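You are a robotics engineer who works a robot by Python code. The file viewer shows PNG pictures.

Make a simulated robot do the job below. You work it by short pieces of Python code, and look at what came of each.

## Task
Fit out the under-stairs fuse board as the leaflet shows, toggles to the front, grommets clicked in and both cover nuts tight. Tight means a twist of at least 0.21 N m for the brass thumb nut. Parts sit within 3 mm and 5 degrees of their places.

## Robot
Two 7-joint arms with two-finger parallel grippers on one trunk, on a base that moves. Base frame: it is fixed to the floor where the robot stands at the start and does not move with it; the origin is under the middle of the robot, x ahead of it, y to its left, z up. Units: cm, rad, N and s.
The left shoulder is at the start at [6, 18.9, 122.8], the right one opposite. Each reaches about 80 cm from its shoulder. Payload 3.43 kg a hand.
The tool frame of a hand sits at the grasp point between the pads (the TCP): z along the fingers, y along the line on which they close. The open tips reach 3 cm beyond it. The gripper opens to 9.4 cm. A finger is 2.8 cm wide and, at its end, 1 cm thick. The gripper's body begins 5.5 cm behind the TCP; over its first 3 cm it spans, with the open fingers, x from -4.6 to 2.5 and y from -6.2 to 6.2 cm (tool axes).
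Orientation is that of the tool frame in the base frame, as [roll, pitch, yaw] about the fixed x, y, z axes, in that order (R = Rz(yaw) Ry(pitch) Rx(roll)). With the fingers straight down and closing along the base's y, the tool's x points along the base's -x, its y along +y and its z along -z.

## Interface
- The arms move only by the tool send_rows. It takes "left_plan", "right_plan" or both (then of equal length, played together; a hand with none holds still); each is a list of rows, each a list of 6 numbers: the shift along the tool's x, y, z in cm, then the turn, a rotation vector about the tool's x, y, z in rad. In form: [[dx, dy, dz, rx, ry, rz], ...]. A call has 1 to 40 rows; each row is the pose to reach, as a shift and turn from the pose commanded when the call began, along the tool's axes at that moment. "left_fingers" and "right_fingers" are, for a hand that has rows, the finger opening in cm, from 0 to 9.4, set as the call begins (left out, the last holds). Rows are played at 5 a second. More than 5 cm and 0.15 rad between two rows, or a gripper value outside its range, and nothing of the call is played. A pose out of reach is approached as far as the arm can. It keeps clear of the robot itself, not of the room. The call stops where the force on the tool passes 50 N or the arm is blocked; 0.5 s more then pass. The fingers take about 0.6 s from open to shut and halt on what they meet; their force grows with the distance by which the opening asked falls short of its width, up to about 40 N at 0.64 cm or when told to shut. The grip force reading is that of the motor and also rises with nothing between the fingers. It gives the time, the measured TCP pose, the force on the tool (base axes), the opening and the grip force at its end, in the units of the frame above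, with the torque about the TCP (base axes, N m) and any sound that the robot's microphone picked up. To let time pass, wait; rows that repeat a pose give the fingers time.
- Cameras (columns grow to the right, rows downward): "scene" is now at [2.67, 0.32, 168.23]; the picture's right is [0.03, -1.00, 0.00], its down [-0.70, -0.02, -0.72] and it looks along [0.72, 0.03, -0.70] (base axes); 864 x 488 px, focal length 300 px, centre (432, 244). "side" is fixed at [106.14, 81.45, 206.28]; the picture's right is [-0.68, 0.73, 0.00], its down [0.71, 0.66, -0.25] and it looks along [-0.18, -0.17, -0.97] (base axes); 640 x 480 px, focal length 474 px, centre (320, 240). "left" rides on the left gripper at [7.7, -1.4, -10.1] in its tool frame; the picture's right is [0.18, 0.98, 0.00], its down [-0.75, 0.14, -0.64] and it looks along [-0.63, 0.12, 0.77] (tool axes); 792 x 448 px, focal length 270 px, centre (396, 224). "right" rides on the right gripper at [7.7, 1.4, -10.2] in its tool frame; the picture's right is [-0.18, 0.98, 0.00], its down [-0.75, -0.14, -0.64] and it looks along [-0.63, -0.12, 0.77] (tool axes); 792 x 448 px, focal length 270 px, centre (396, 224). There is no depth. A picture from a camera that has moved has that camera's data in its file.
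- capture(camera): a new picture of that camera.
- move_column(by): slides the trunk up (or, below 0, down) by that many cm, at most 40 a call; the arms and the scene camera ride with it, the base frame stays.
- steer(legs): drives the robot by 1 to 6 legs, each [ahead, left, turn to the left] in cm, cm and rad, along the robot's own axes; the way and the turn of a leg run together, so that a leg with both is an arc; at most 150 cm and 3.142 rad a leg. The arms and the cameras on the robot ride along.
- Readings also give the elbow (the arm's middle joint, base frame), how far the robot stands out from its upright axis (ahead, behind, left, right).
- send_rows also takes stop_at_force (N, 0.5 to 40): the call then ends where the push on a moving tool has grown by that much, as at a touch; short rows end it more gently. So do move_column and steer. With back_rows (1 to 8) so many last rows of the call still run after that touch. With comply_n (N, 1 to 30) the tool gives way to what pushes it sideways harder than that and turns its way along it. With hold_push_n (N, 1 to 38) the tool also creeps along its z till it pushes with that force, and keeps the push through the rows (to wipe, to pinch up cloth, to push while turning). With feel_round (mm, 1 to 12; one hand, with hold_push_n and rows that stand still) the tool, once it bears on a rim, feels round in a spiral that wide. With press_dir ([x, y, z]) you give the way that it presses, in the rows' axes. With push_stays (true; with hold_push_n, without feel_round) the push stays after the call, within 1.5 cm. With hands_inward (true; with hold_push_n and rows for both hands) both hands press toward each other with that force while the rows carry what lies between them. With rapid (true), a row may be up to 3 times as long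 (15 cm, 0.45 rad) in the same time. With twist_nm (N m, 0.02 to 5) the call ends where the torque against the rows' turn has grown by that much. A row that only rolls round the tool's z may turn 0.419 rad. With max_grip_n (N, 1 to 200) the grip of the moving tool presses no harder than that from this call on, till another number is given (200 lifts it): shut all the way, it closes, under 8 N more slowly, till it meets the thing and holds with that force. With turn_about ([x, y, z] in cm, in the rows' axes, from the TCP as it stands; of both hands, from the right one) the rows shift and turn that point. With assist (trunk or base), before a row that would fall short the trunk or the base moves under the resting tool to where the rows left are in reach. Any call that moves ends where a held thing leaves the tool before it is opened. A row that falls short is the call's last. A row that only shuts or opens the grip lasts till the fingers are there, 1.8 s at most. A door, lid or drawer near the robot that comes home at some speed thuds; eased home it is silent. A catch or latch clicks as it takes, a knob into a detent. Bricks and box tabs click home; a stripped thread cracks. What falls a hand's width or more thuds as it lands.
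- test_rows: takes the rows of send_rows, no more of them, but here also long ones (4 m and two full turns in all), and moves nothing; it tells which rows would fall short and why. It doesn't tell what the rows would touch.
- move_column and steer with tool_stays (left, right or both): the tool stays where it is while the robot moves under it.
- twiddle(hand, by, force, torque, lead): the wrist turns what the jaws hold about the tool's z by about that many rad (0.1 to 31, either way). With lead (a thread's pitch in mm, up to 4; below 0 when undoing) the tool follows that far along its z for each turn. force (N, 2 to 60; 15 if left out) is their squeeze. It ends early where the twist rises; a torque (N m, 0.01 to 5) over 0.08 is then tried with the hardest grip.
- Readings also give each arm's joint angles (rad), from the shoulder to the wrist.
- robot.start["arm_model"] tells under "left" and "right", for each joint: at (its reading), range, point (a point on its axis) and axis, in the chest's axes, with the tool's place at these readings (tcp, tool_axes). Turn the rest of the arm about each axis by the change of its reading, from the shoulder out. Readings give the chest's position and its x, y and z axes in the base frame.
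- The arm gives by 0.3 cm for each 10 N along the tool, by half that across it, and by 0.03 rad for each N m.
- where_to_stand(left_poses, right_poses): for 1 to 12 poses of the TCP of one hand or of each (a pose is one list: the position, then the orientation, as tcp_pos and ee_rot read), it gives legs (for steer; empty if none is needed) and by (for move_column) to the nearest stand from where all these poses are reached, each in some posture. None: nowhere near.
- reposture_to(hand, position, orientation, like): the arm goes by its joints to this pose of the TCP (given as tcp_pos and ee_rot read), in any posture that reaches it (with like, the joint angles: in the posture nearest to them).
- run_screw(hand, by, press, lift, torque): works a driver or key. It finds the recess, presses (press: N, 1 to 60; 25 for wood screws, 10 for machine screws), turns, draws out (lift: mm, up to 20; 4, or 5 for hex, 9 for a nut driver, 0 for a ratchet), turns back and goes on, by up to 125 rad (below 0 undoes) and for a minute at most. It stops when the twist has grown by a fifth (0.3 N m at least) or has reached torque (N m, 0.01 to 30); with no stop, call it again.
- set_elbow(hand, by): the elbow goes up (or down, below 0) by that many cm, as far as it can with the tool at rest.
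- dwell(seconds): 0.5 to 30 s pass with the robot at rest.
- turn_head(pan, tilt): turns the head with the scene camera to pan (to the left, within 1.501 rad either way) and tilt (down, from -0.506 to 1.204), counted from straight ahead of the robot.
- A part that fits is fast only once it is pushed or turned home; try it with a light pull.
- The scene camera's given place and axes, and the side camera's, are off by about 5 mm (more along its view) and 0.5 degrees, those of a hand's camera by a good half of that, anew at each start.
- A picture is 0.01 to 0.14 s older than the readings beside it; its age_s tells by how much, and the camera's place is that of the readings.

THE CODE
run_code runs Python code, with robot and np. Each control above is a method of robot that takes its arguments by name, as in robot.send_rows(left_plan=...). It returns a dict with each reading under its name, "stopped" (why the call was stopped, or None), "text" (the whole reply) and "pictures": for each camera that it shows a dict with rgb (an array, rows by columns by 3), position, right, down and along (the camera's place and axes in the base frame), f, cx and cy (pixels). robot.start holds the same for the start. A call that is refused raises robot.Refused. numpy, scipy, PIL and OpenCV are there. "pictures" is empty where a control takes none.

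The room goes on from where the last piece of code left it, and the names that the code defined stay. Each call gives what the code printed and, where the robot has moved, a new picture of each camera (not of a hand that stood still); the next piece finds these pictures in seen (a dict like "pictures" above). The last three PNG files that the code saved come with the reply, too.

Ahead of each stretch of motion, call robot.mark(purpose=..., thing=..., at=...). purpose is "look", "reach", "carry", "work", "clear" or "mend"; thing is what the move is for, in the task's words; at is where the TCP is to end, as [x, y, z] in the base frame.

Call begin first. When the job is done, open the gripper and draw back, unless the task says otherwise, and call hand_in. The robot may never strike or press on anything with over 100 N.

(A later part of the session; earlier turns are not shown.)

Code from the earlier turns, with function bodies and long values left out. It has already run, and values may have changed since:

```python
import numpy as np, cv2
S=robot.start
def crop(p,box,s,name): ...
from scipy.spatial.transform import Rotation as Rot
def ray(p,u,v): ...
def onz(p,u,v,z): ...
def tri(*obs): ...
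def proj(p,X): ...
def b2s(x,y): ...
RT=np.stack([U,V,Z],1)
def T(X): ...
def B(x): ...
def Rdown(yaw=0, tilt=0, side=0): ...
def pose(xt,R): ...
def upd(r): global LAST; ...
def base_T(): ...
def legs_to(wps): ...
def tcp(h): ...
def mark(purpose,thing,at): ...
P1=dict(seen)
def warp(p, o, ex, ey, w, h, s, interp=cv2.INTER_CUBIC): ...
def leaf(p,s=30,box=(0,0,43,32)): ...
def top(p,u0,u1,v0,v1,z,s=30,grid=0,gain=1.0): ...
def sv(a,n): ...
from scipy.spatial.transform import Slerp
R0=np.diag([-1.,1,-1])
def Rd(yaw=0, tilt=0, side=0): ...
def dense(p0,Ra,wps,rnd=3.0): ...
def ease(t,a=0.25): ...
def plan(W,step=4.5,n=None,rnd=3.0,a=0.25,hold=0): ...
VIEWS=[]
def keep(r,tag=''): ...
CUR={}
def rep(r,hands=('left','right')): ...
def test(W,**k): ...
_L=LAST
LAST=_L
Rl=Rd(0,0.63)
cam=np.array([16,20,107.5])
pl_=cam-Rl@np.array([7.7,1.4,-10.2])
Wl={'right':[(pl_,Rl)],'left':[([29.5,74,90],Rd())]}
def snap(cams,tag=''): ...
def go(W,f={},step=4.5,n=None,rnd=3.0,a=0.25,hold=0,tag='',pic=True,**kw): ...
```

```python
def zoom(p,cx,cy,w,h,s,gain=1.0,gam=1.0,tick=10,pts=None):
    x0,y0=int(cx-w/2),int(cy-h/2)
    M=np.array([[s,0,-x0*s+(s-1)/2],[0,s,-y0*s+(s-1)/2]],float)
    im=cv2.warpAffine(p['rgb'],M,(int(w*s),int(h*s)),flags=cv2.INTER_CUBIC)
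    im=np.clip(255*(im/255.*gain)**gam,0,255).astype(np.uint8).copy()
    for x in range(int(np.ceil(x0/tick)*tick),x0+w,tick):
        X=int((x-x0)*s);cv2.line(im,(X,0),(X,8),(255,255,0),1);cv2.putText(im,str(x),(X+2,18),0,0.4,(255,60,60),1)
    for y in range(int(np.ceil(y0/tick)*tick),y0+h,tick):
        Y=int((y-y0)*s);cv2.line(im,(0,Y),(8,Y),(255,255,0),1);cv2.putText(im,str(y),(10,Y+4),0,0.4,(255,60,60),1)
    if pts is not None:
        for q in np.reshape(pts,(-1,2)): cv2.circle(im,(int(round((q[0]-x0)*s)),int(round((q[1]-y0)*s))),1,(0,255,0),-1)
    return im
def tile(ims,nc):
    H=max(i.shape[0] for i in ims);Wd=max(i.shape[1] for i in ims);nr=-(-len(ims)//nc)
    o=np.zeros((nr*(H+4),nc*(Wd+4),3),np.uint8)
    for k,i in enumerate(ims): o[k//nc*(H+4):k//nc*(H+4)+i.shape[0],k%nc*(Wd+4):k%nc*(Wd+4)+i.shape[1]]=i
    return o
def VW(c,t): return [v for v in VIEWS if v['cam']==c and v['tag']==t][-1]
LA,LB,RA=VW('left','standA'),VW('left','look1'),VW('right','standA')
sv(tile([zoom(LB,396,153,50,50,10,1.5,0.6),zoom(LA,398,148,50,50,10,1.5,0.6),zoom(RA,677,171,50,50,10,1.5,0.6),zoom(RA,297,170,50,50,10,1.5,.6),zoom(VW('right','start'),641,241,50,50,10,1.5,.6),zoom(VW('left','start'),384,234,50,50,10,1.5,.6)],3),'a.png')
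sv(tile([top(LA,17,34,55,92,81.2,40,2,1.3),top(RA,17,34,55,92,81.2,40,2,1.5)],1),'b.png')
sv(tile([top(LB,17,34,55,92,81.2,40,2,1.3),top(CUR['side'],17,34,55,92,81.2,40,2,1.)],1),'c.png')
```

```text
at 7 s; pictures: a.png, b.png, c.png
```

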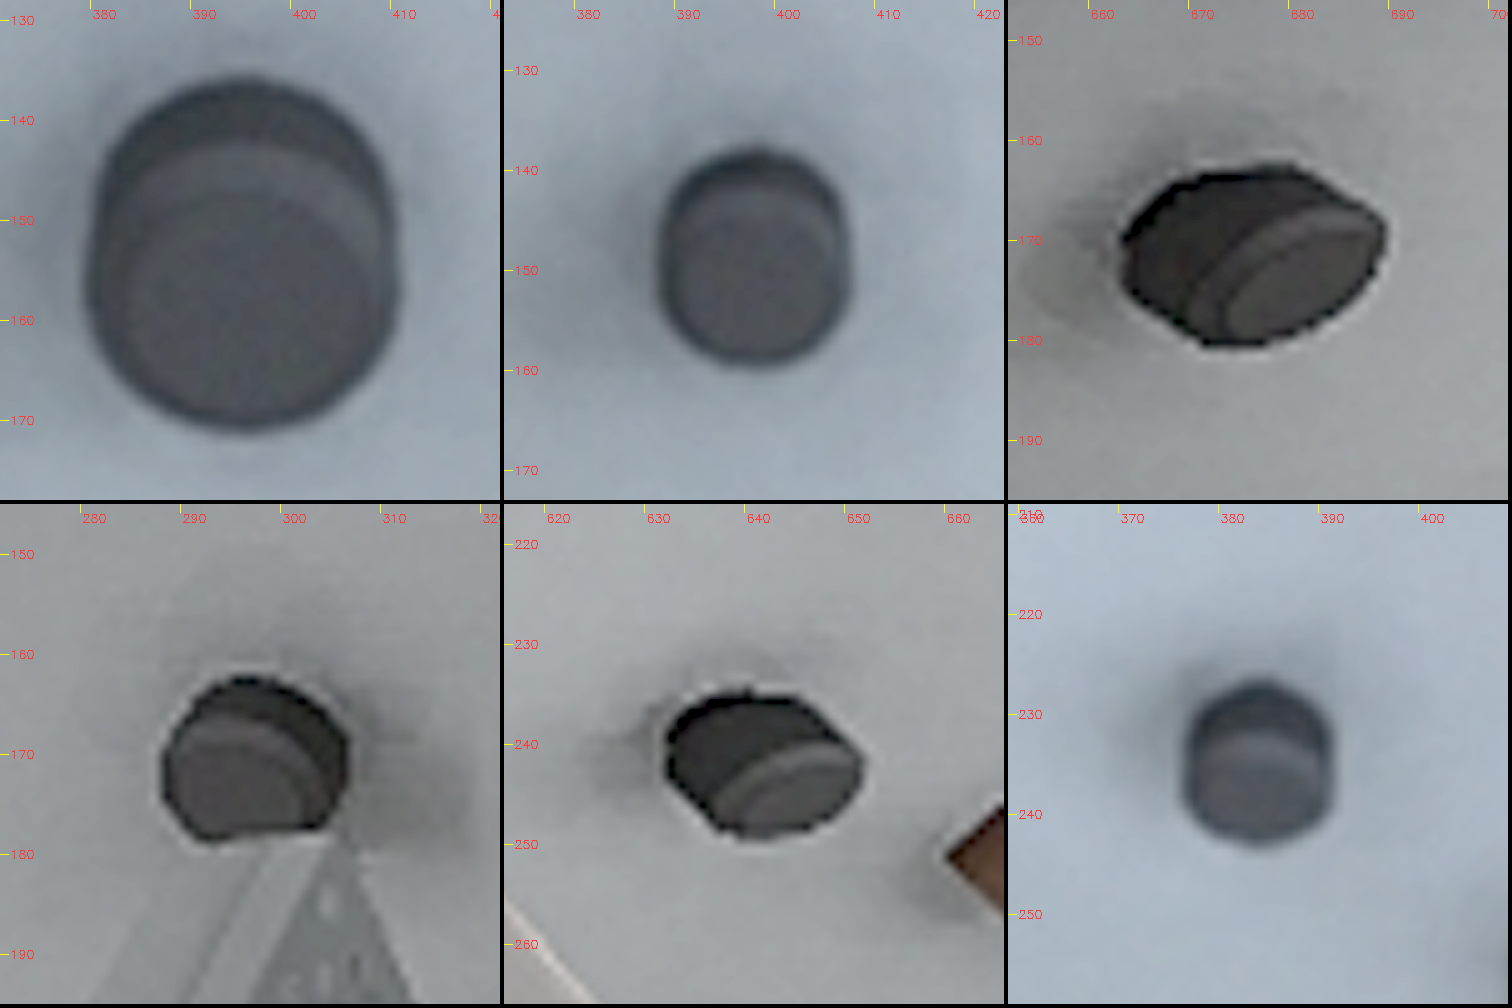

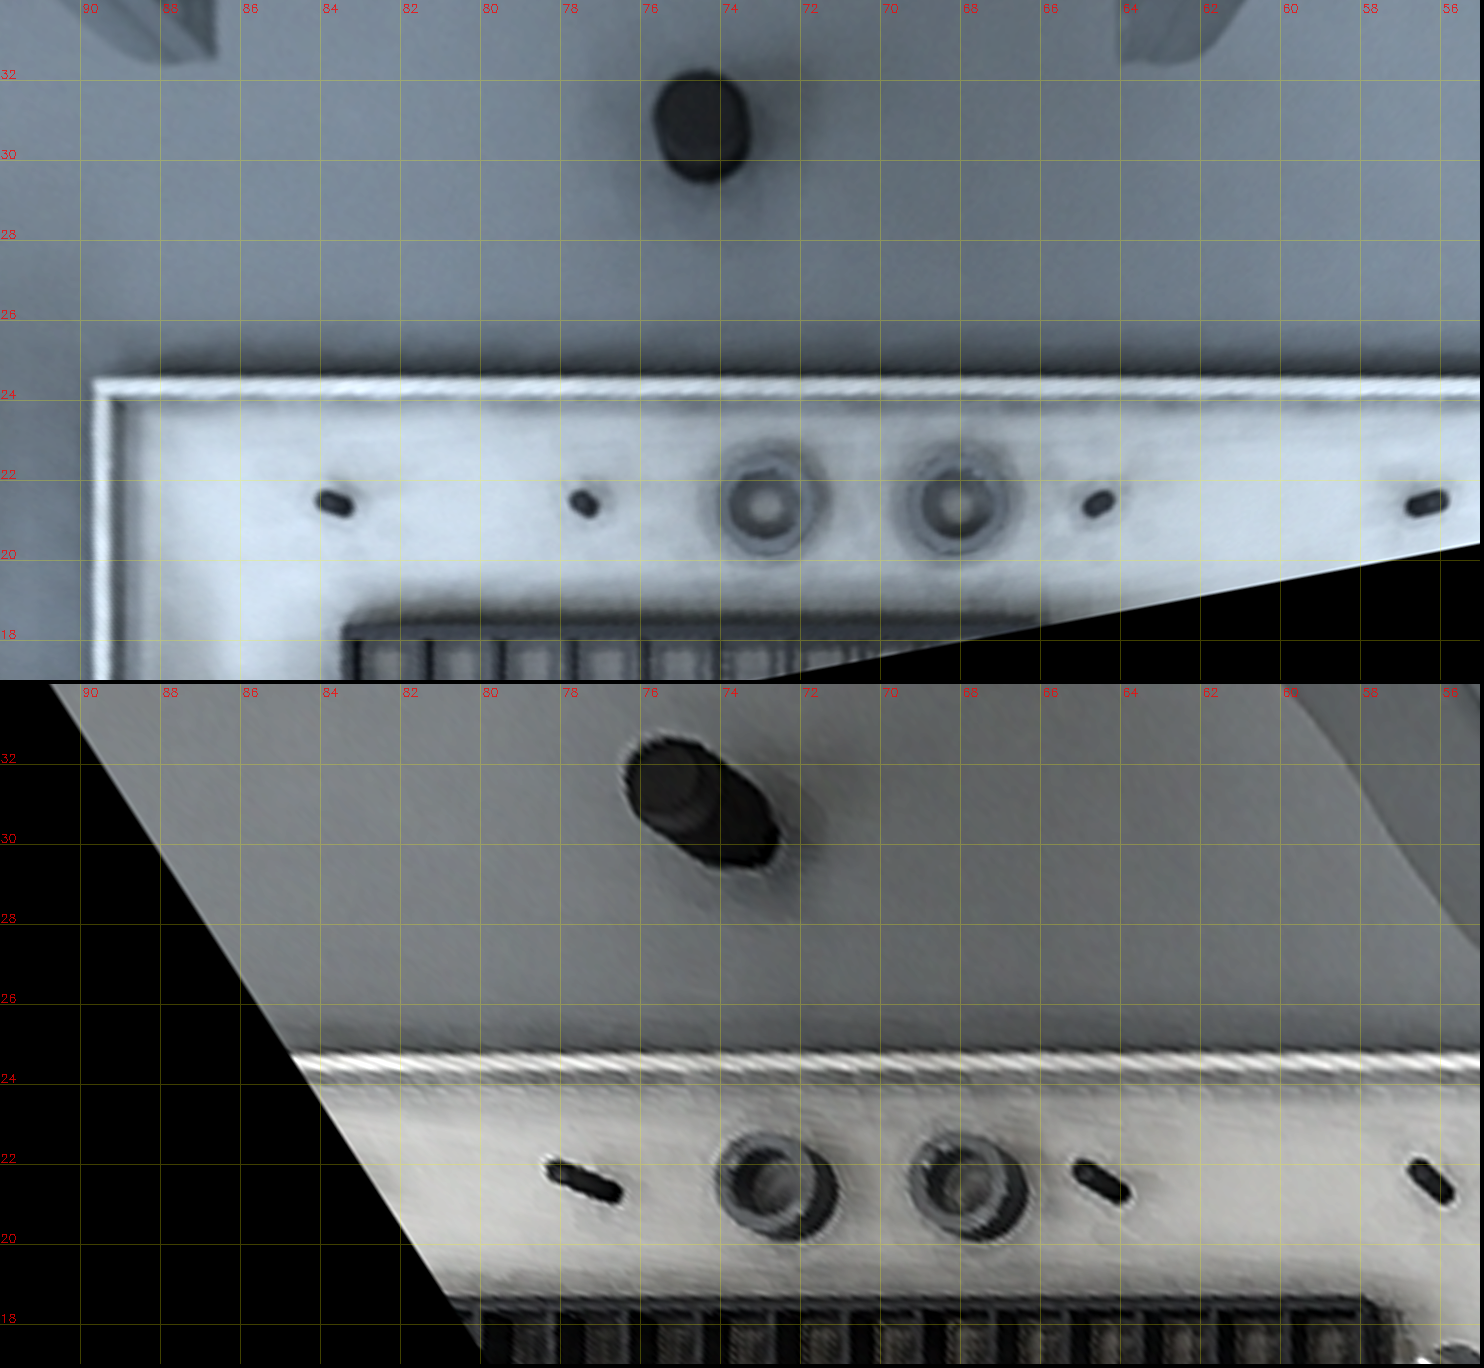

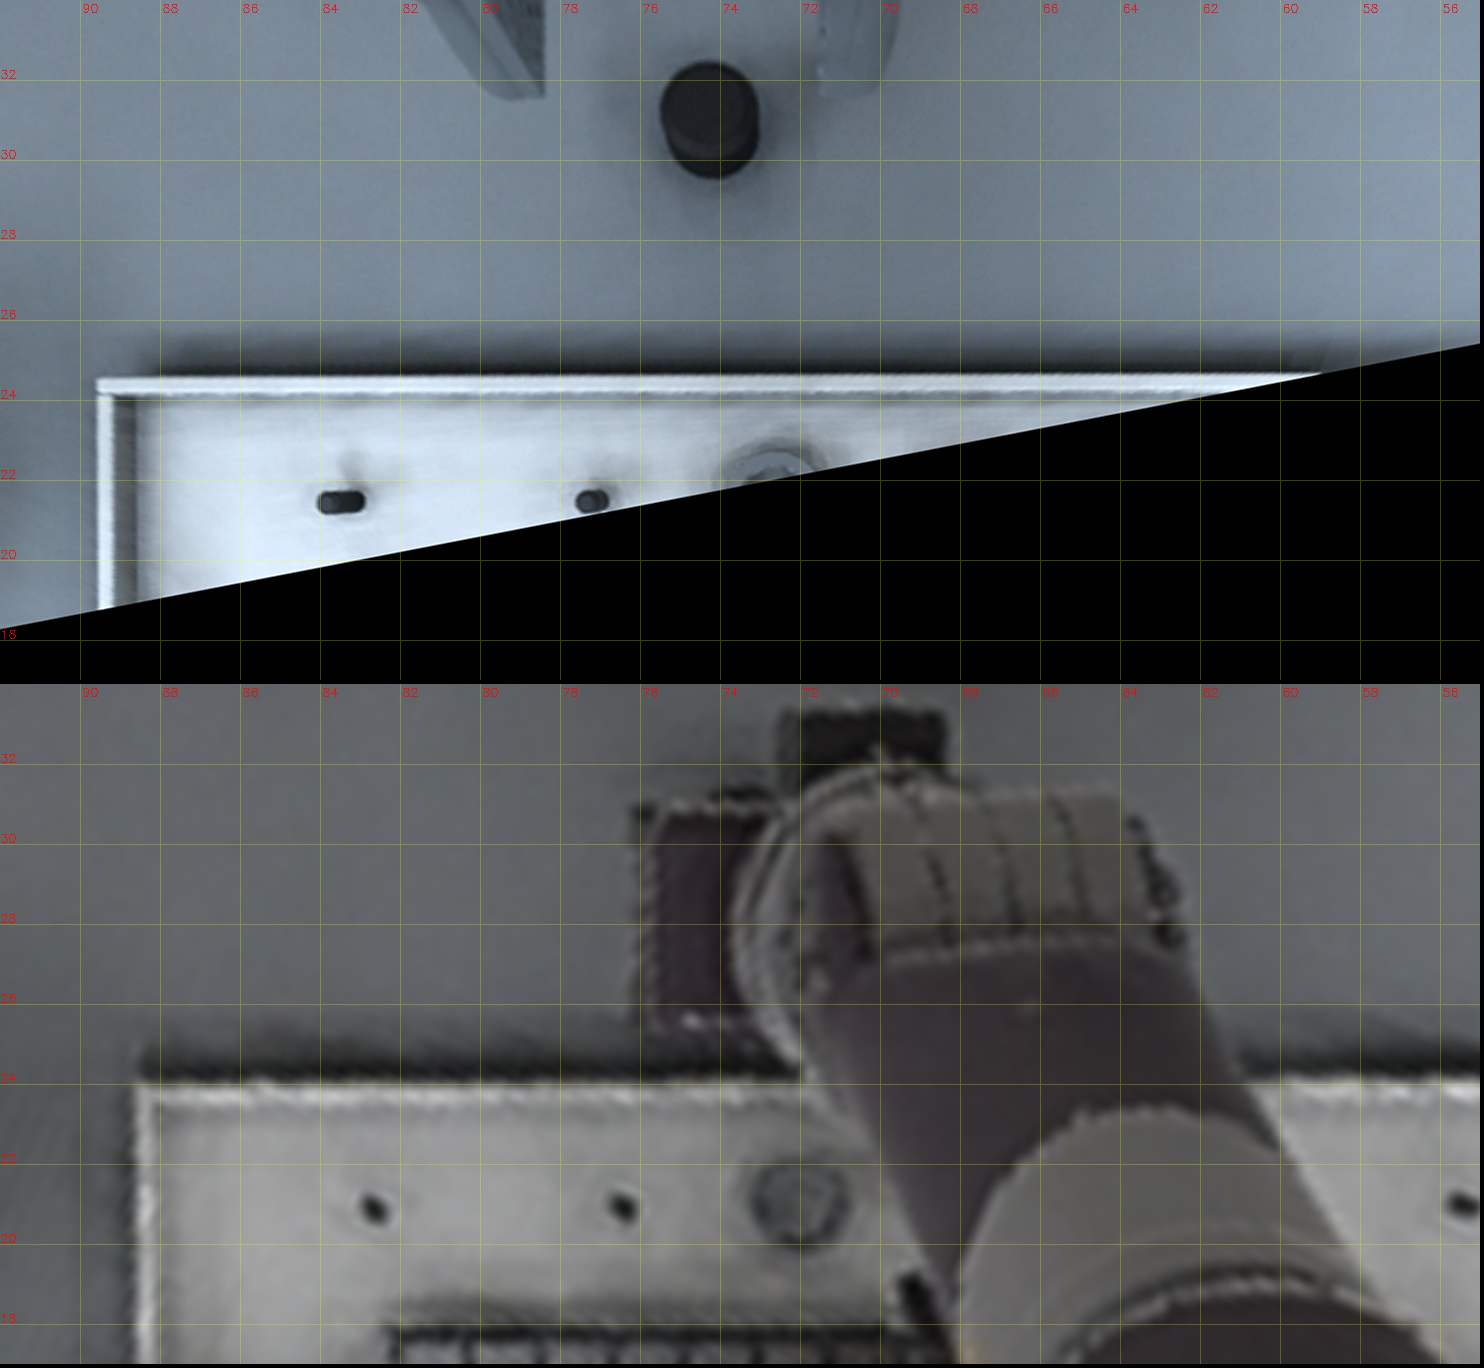

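```python
RB=VW('right','look1')
sv(tile([zoom(LA,295,185,70,100,7,1.5,.8),zoom(LA,495,215,70,100,7,1.5,.8),zoom(LB,345,190,70,100,7,1.5,.8),zoom(LB,455,210,70,100,7,1.5,.8)],2),'a.png')
sv(tile([zoom(RB,300,220,70,100,7,1.9,.8),zoom(RB,505,190,70,100,7,1.9,.8),zoom(VW('right','start'),300,220,70,100,7,1.9,.8),zoom(VW('right','start'),505,190,70,100,7,1.9,.8)],2),'b.png')
sv(tile([zoom(LB,x,y,36,36,10,1.8,.6) for x,y in[(245,288),(326,296),(503,315),(568,323)]]+[zoom(RB,x,y,36,36,10,2.5,.6) for x,y in[(223,329),(290,323),(473,303),(559,295)]],4),'c.png')
```

```text
at 7 s; pictures: a.png, b.png, c.png
```

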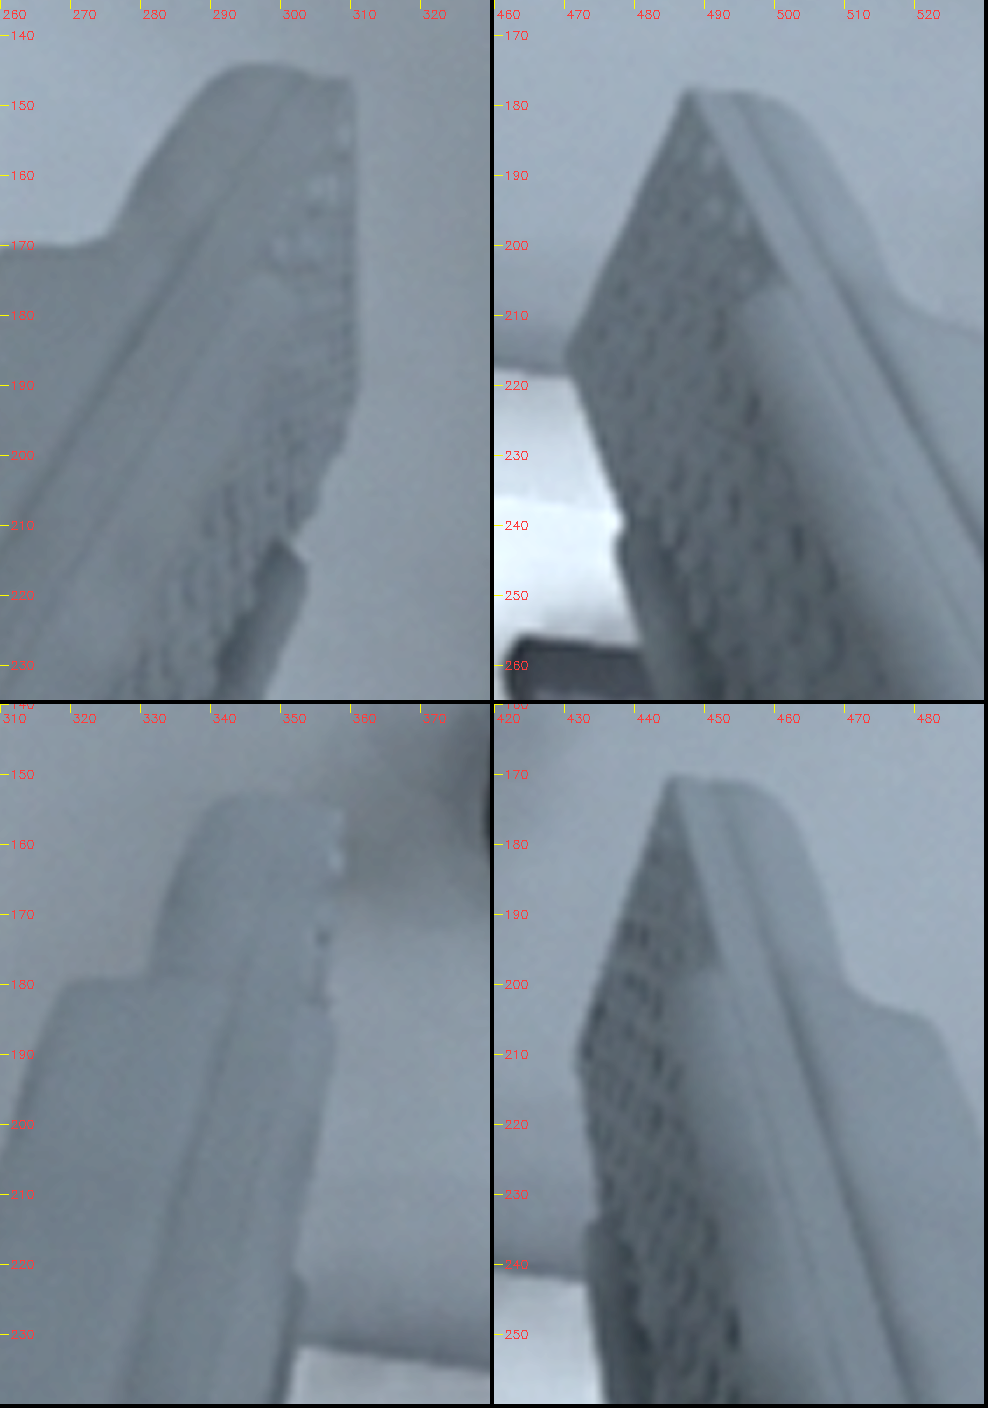

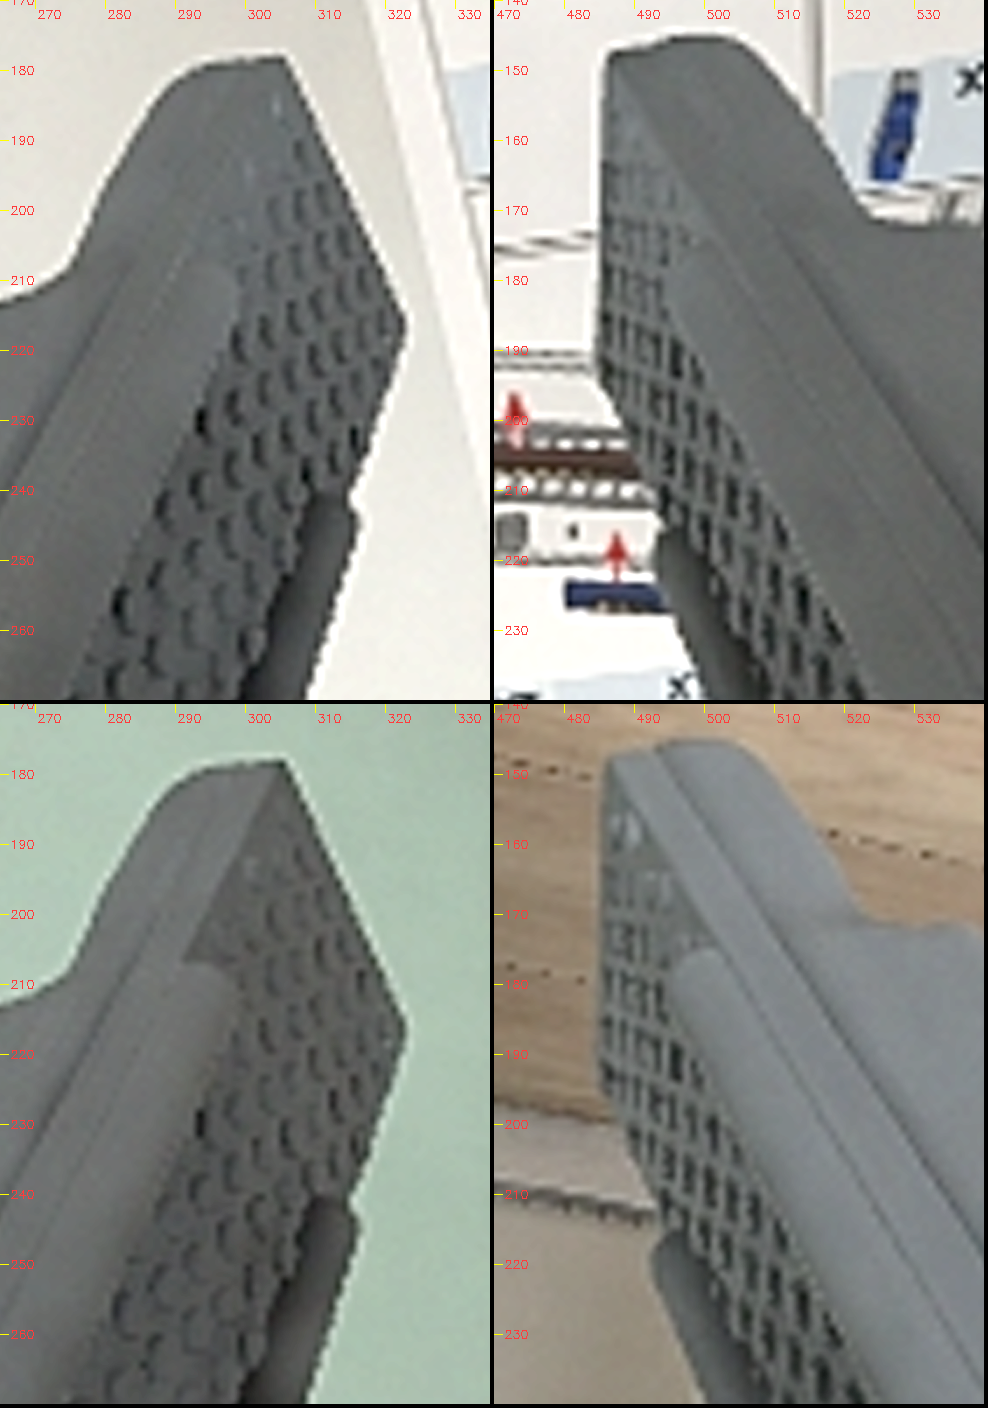

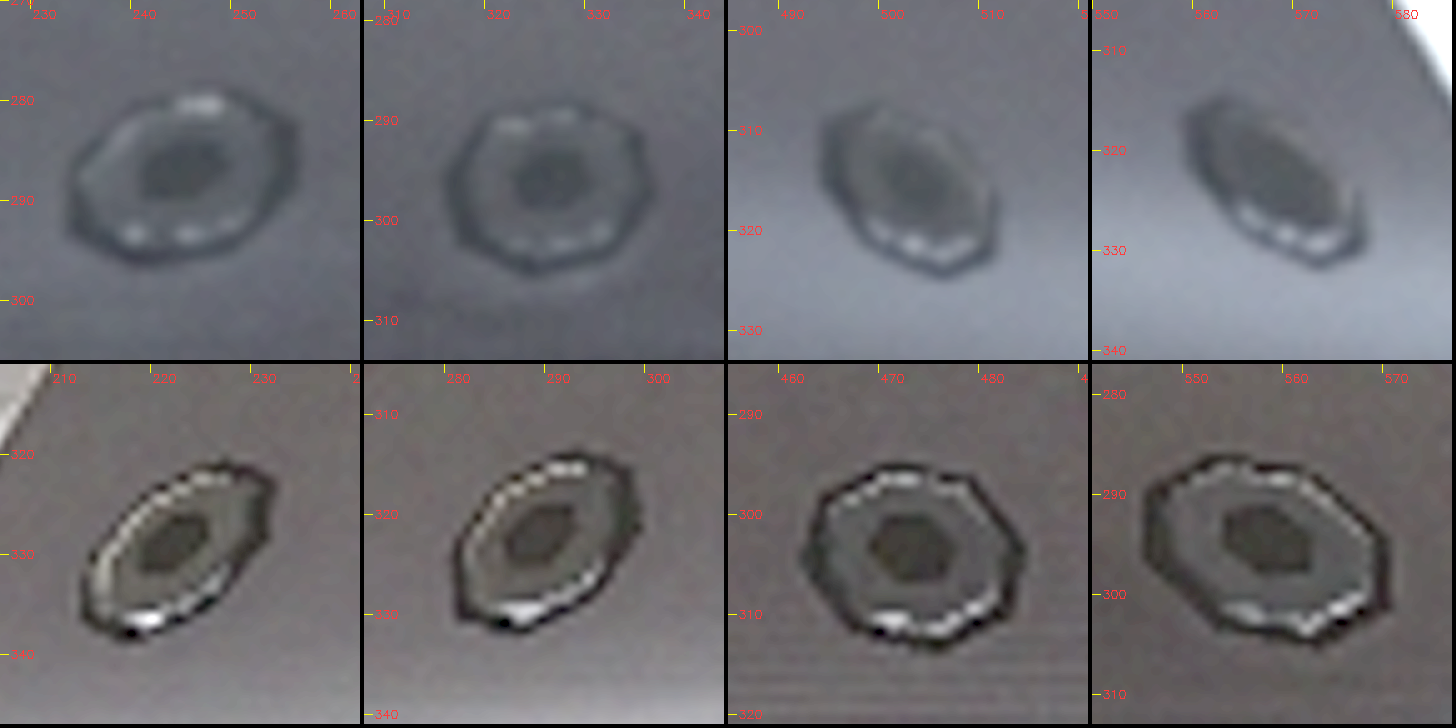

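```python
from scipy.optimize import least_squares
NOM={'left':np.array([7.81,-1.51,-10.30]),'right':np.array([7.81,1.37,-10.18])}
def nomR(c):
    Ms=[np.stack([v['tR'].T@RT.T@v[k] for k in('right','down','along')],1) for v in VIEWS if v['cam']==c]
    return Rot.from_matrix(Ms).mean().as_matrix()
NOMR={c:nomR(c) for c in NOM}
def given(v):
    return T(v['position']),Rot.from_matrix(RT.T@np.stack([v['right'],v['down'],v['along']],1)).as_matrix()
def pj(C,R,X,v):
    q=(np.asarray(X,float)-C)@R
    return np.stack([v['cx']+v['f']*q[...,0]/q[...,2],v['cy']+v['f']*q[...,1]/q[...,2]],-1)
def camof(v,m,d=None):
    C,R=given(v); C=C+R@m[:3]; R=R@Rot.from_rotvec(m[3:]).as_matrix()
    if d is not None: C=C+d[:3]; R=Rot.from_rotvec(d[3:]).as_matrix()@R
    return C,R
def o2p(v,x,y,u1=34,v1=92,z=81.2,s=40): return proj(v,B([u1-y/s,v1-x/s,z]))
OBS=[]
for v,dy,D in [(LA,0,dict(rimBL=(94,378),p4t=(326,501),p4b=(344,507),p3t=(580,501),p3b=(588,508),p2t=(1105,501),p2b=(1093,507),p1t=(1438,501),p1b=(1416,507),c2=(764,504),c1=(957.5,504))),
  (RA,684,dict(p3t=(556,1170),p3b=(612,1193),p2t=(1083,1170),p2b=(1120,1193),p1t=(1418,1170),p1b=(1444,1193),c2=(769,1182),c1=(960,1182))),
  (LB,0,dict(rimBL=(97,379),p4t=(328,503),p4b=(355,502),p3t=(587,502),p3b=(598,501)))]:
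    for k,(x,y) in D.items(): OBS.append((v,k,o2p(v,x,y-dy),0.4))
LS,RS=VW('left','start'),VW('right','start')
for v,k,q in [(LA,'g2',(398.3,151.7)),(RA,'g2',(681.3,174.3)),(LB,'g2',(395.7,159.0)),(RA,'g1',(295.4,174.8)),(RS,'g1',(644.3,245.4)),(LS,'g1',(384.0,239.0))]: OBS.append((v,k,np.array(q),0.4))
TIPS=[('left',9.4,1,-1,(310.7,146.3),.4),('left',9.4,-1,-1,(311.3,193.5),1.5),('left',9.4,1,1,(487.3,177.5),.4),('left',9.4,-1,1,(470,216.3),.5),
('left',4.51,1,-1,(359,154.5),.6),('left',4.51,1,1,(445,170),.4),('left',4.51,-1,1,(431.5,210.5),.8),
('right',9.38,1,-1,(305.5,178),.4),('right',9.38,-1,-1,(323,216.3),.5),('right',9.38,1,1,(486,147.3),.4),('right',9.38,-1,1,(484.7,194),1)]
SCR={'left':[(245.3,287.0),(326.6,296.0),(503.7,315.5),(568.6,322.7)],'right':[(222.5,329.0),(289.7,322.3),(473.3,303.4),(558.4,294.6)]}
class Par:
    def __init__(s): s.x=[];s.i={};s.pr=[]
    def add(s,k,v,sig=None):
        if k in s.i: return
        v=np.atleast_1d(np.array(v,float));s.i[k]=slice(len(s.x),len(s.x)+len(v));s.x+=list(v)
        if sig is not None: s.pr.append((k,v,np.array(sig,float)))
    def solve(s,fn,**kw):
        def F(x):
            g={k:x[i] for k,i in s.i.items()}
            return np.concatenate([np.ravel(a) for a in fn(g)]+[(g[k]-v)/sg for k,v,sg in s.pr])
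        r=least_squares(F,np.array(s.x),**kw); s.x=list(r.x); s.r=r
        s.sd=np.sqrt(np.diag(np.linalg.pinv(r.jac.T@r.jac)))
        return {k:r.x[i] for k,i in s.i.items()}
def BA(extra=None):
    p=Par()
    for c in NOM: p.add('m'+c,np.zeros(6),[.25]*3+[.005]*3)
    p.add('tip',[1.3,3.0,0],[.3,.05,.05]);p.add('scr',[2.5,-6,1.6,3.0],[1,2,2,2])
    for v,k,q,s in OBS:
        p.add(k,T(onz(v,*q,81.2)),[5,5,5]);p.add(id(v),np.zeros(6),[.06]*3+[.001]*3)
    def fn(g):
        R=[(pj(*camof(v,g['m'+v['cam']],g[id(v)]),g[k],v)-q)/s for v,k,q,s in OBS]
        cm={c:(NOM[c]+NOMR[c]@g['m'+c][:3],NOMR[c]@Rot.from_rotvec(g['m'+c][3:]).as_matrix()) for c in NOM}
        for c,w,sx,sy,q,s in TIPS: R.append((pj(*cm[c],[sx*g['tip'][0],sy*(w/2+g['tip'][2]),g['tip'][1]],LA)-q)/s)
        a=g['scr']
        for c in NOM:
            for y,q in zip([-a[3],-a[2],a[2],a[3]],SCR[c]): R.append((pj(*cm[c],[a[0],y,a[1]],LA)-q)/.3)
        if extra: R+=extra(g)
        return R
    g=p.solve(fn); print('cost',p.r.cost,len(p.r.fun))
    for k in g:
        if isinstance(k,str): print(k,np.round(g[k],3).tolist(),np.round(p.sd[p.i[k]],3).tolist())
    for v in VIEWS:
        if id(v) in g: print(v['cam'],v['tag'],np.round(g[id(v)],3).tolist())
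    for c in NOM: print(c,NOM[c]+NOMR[c]@g['m'+c][:3])
    return g,p
G,PP=BA()
print(np.round(PP.r.fun[2*len(OBS):2*len(OBS)+38],1))
```

```text
cost 16.379359917039785 186
mleft [-0.015, -0.215, 0.147, 0.0, -0.001, -0.003] [0.024, 0.054, 0.091, 0.003, 0.002, 0.001]
mright [0.034, -0.26, 0.263, -0.002, 0.001, -0.001] [0.02, 0.052, 0.089, 0.003, 0.001, 0.001]
tip [1.377, 2.975, 0.071] [0.014, 0.048, 0.025]
scr [2.499, -6.411, 2.138, 3.894] [0.055, 0.075, 0.023, 0.041]
rimBL [24.314, 89.028, 81.567] [0.089, 0.178, 0.236]
p4t [21.32, 83.274, 81.849] [0.077, 0.127, 0.233]
p4b [21.32, 83.267, 80.695] [0.079, 0.131, 0.252]
p3t [21.347, 77.13, 81.79] [0.075, 0.066, 0.158]
p3b [21.348, 77.156, 80.535] [0.077, 0.066, 0.162]
p2t [21.383, 64.352, 81.728] [0.08, 0.055, 0.142]
p2b [21.403, 64.367, 80.492] [0.082, 0.056, 0.146]
p1t [21.407, 56.203, 81.697] [0.083, 0.058, 0.137]
p1b [21.415, 56.167, 80.514] [0.085, 0.059, 0.141]
c2 [21.393, 72.691, 81.039] [0.08, 0.066, 0.157]
c1 [21.384, 67.881, 81.112] [0.08, 0.058, 0.148]
g2 [30.658, 74.243, 82.07] [0.095, 0.06, 0.153]
g1 [21.096, 21.585, 82.08] [0.086, 0.075, 0.14]
right start [0.003, 0.004, 0.008, 0.0, -0.0, -0.0]
left start [0.023, -0.017, 0.011, -0.0, -0.0, -0.0]
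right standA [-0.032, 0.014, -0.007, 0.0, 0.0, -0.0]
left standA [0.05, -0.078, -0.008, -0.001, -0.0, 0.0]
left look1 [-0.044, 0.077, -0.004, 0.001, 0.0, -0.0]
left [  7.88  -1.54 -10.05]
right [ 7.83  1.41 -9.81]
[-0.3  0.8  0.  -1.3  1.3 -0.5 -0.2 -0.5 -0.6  0.8 -0.  -0.3 -0.2 -0.5  0.3 -0.6  1.1  1.3 -0.8  0.3 -0.4 -1.   0.2 -0.2  0.  -0.2 -0.6  0.2  0.3
  0.3 -0.4  0.5  0.1 -0.3  0.6 -0.2 -0.4  0. ]
at 7 s; pictures: none, as the robot has not moved
```

```python
MOUNT={c:G['m'+c].copy() for c in NOM}
def mkview(v,C,R):
    w=dict(v); Rb=RT@R; w.update(position=B(C),right=Rb[:,0],down=Rb[:,1],along=Rb[:,2]); return w
def camT(c): return NOM[c]+NOMR[c]@MOUNT[c][:3],NOMR[c]@Rot.from_rotvec(MOUNT[c][3:]).as_matrix()
def cal(v,wt=0.5):
    c=v['cam']; C1,R1=camof(v,MOUNT[c]); o,Rc=camT(c); C2,R2=v['tp']+v['tR']@o,v['tR']@Rc
    return mkview(v,(1-wt)*C1+wt*C2,Rot.from_matrix([R1,R2]).mean([1-wt,wt]).as_matrix())
def toolof(w):
    C,R=given(w); o,Rc=camT(w['cam']); Rt=R@Rc.T; return C-Rt@o,Rt
_keep=keep
def keep(r,tag=''):
    n=len(VIEWS); _keep(r,tag)
    for v in VIEWS[n:]: v['S']={k:x for k,x in LAST.items() if k not in('pictures','text')}
mark('reach','grommet',[21.1,21.6,83.85])
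r=go({'right':[([21.1,21.6,90],Rd()),([21.1,21.6,83.85],None)],'left':[([30.66,74.24,87],Rd()),([30.66,74.24,83.85],None)]},{'right':4.5},tag='g_at')
def circ(c,r,n=24): a=np.arange(n)*2*np.pi/n; return np.asarray(c,float)+r*np.stack([np.cos(a),np.sin(a),0*a],-1)
ims=[]
for h,k in(('left','g2'),('right','g1')):
    w=cal(CUR[h]); q=proj(w,B(G[k])); ims.append(zoom(w,q[0],q[1],130,110,6,1.5,.6,pts=proj(w,B(circ(G[k],.9)))))
sv(tile(ims,2),'a.png')
```

```text
t 9.7 stopped: None
  > left joints allow a turn about the tool's z of: [2.793, -2.967]
  > right joints allow a turn about the tool's z of: [3.491, -2.793]
right p [21.04 21.54 83.83] rpy [-0.001, 0.006, 0.004] F [0.59 0.15 0.  ] M [0.01 0.   0.  ] w 4.52 g 0.1 elb [ 15.92  23.43 131.21]
left p [30.73 74.32 83.88] rpy [0.002, 0.0, -0.005] F [-0.78  0.54  0.1 ] M [-0.01 -0.    0.01] w 4.51 g 0.0 elb [ 17.95  73.72 128.77]
at 10 s; pictures: scene, right, left, side, a.png
```

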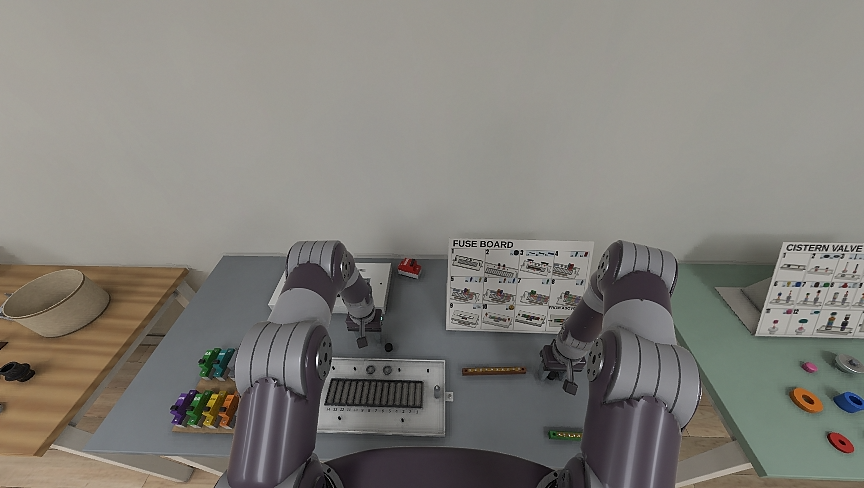

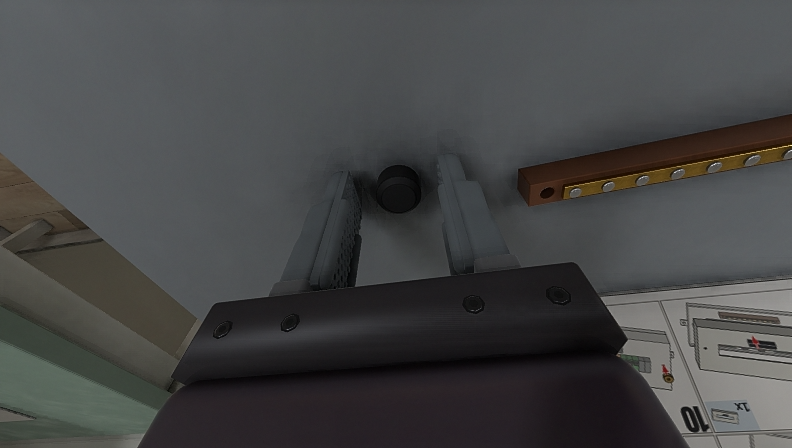

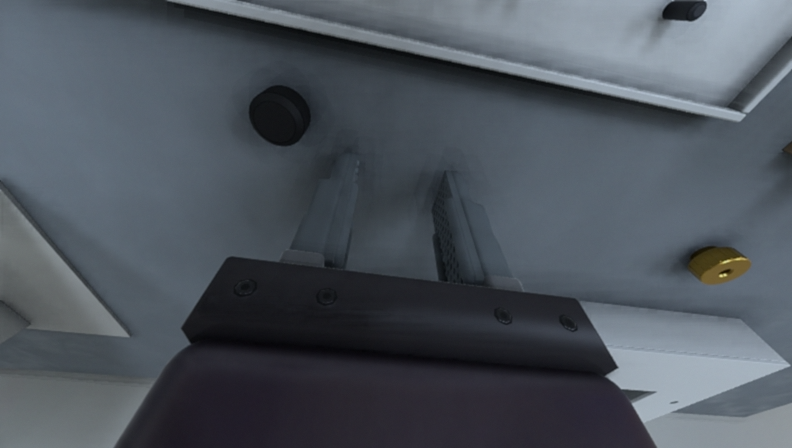

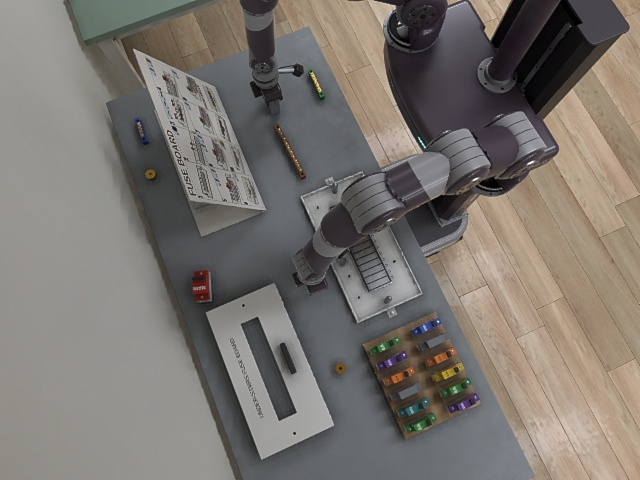

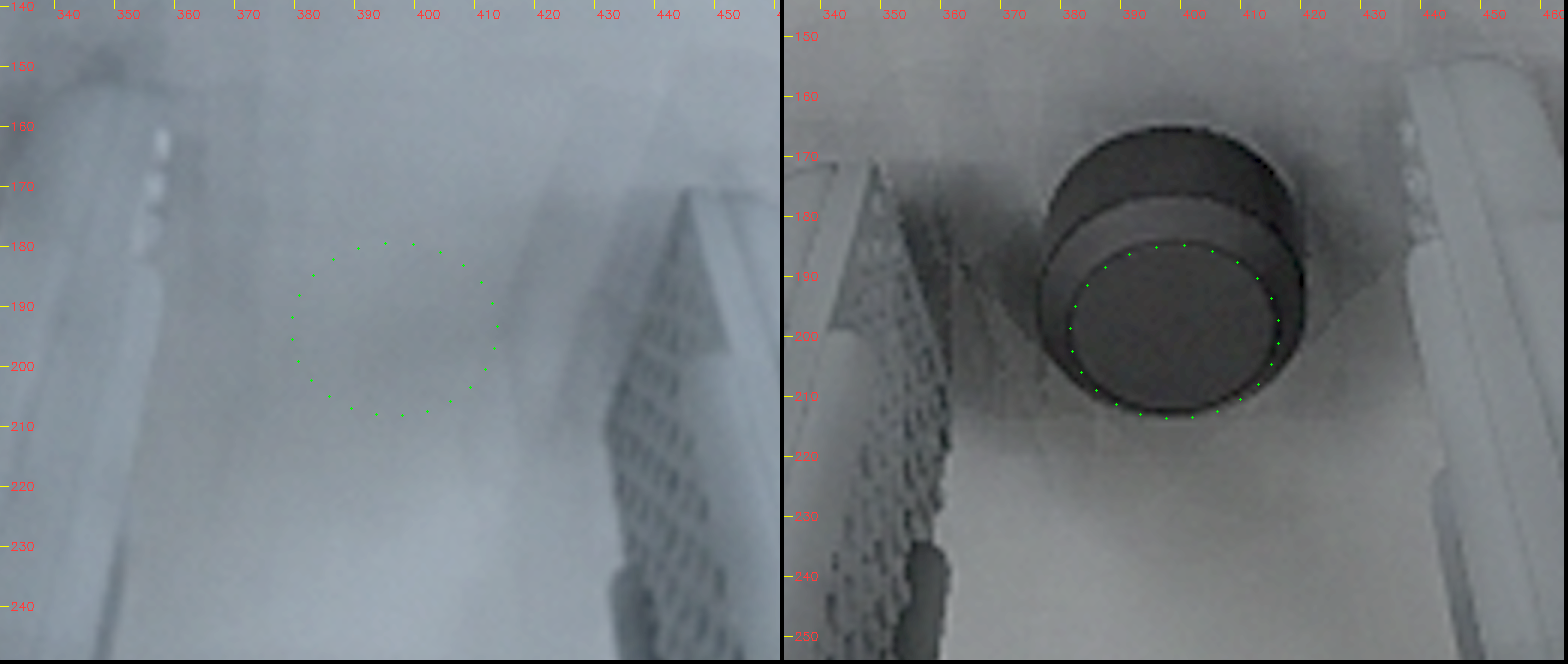

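```python
snap(['scene','side'],'g_at')
w=cal(CUR['left'])
sv(tile([zoom(w,279,115,90,90,8,1.5,.6),top(w,24,33,65,74,82.07,80,1,2.)],2),'a.png')
print(T(onz(w,275.5,122,82.07)))
d=np.abs(CUR['scene']['rgb'].astype(int)-VW('scene','look1')['rgb']).max(2).astype(np.uint8); sv(np.clip(d*3.,0,255).astype(np.uint8),'b.png')
d=np.abs(CUR['side']['rgb'].astype(int)-VW('side','look1')['rgb']).max(2).astype(np.uint8); sv(np.clip(d*3.,0,255).astype(np.uint8),'c.png')
print(r['text'])
```

```text
[27.92 68.37 82.07]
time: 9.7
left_tcp_pos: [93.0, 66.26, 83.88]
left_ee_rot: [3.14, 0.0, 2.728]
left_contact_force: [-0.5, 0.8, 0.1]
left_wrist_torque: [-0.01, 0.0, 0.01]
left_width: 4.51
left_finger_force: 0.0
left_joint angles: [0.052, 1.112, 0.293, 1.384, 0.0, 0.349, -0.061]
left_elbow: [81.03, 70.79, 128.77]
right_tcp_pos: [63.13, 21.68, 83.83]
right_ee_rot: [-3.141, -0.006, 2.737]
right_contact_force: [0.6, -0.1, 0.0]
right_wrist_torque: [0.01, 0.0, 0.0]
right_width: 4.52
right_finger_force: 0.1
right_joint angles: [0.367, 1.061, 0.237, 1.772, -0.019, 0.077, -0.347]
right_elbow: [59.18, 25.45, 131.21]
left joints allow a turn about the tool's z of: [2.793, -2.967]
right joints allow a turn about the tool's z of: [3.491, -2.793]
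trunk travel left (down, up): [-80.0, 19.0]
robot x, y, heading: [39.33, 66.11, -0.402]
stands out: [53.8, 25.2, 25.9, 36.6]
chest position: [39.64, 65.95, 122.44]
chest axes: [[0.9196, -0.393, -0.0022], [0.393, 0.9196, 0.0004], [0.0019, -0.0012, 1.0]]
head pan, tilt: [0.035, 0.771]
at 10 s; pictures: a.png, b.png, c.png
```

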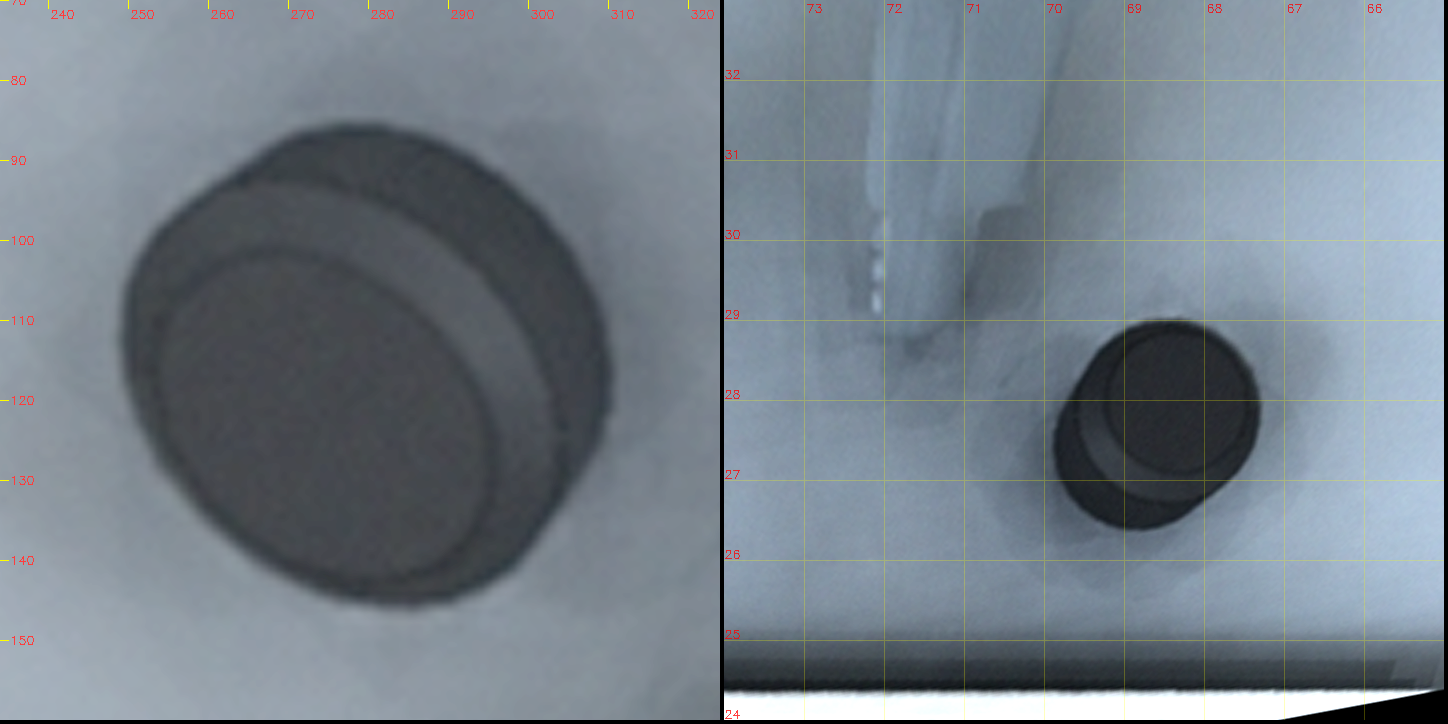

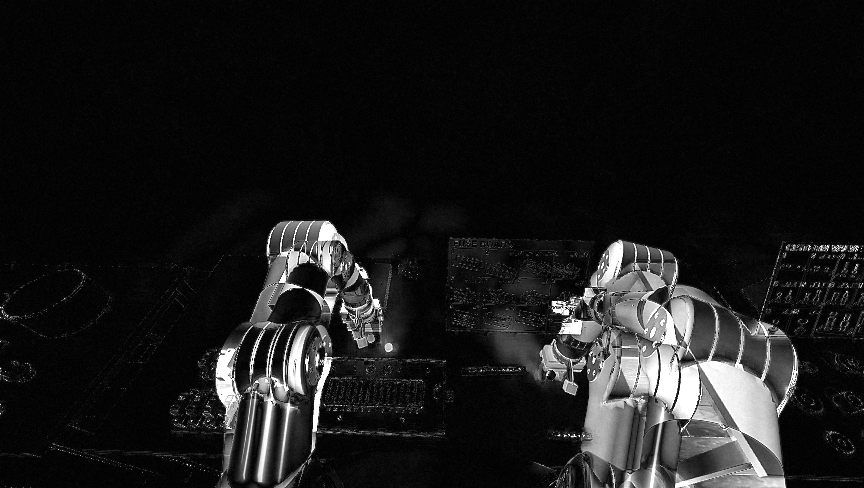

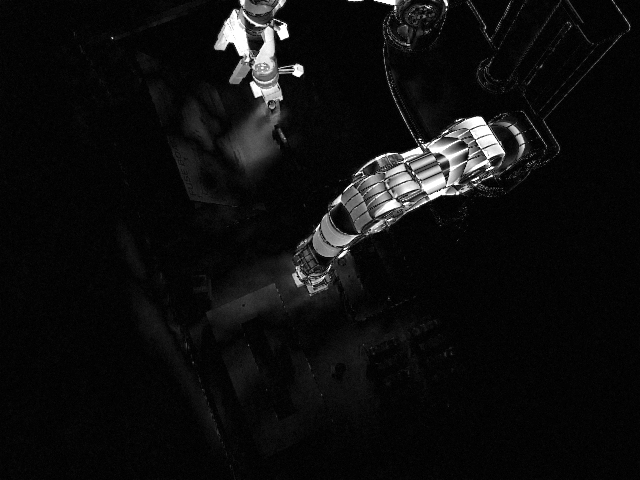

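```python
mark('mend','grommet',[27.97,68.33,83.85])
pr,Rr=tcp('right')
r=go({'left':[([30.7,74.3,87],Rd()),([27.97,68.33,87],None),([27.97,68.33,83.85],None)],'right':[(pr+[0.03,0.05,0],Rr)]},{'right':0},n=7,rnd=1.5,tag='g_at2')
ims=[zoom(CUR[h],396,190,130,110,6,1.5,.6) for h in('left','right')]
sv(tile(ims,2),'a.png')
```

```text
t 11.5 stopped: None
  > left joints allow a turn about the tool's z of: [2.967, -2.793]
  > right joints allow a turn about the tool's z of: [3.491, -2.793]
left p [27.96 68.34 83.82] rpy [-0.004, -0.001, -0.003] F [ 0.75 -0.22  1.3 ] M [ 0.    0.02 -0.01] w 4.51 g 0.0 elb [ 17.71  69.4  129.53]
right p [21.13 21.66 83.67] rpy [0.001, 0.008, 0.004] F [-0.18 -0.08  0.3 ] M [ 0.   -0.03  0.  ] w 2.24 g 40.1 elb [ 15.95  23.69 130.69]
at 12 s; pictures: scene, right, left, side, a.png
```

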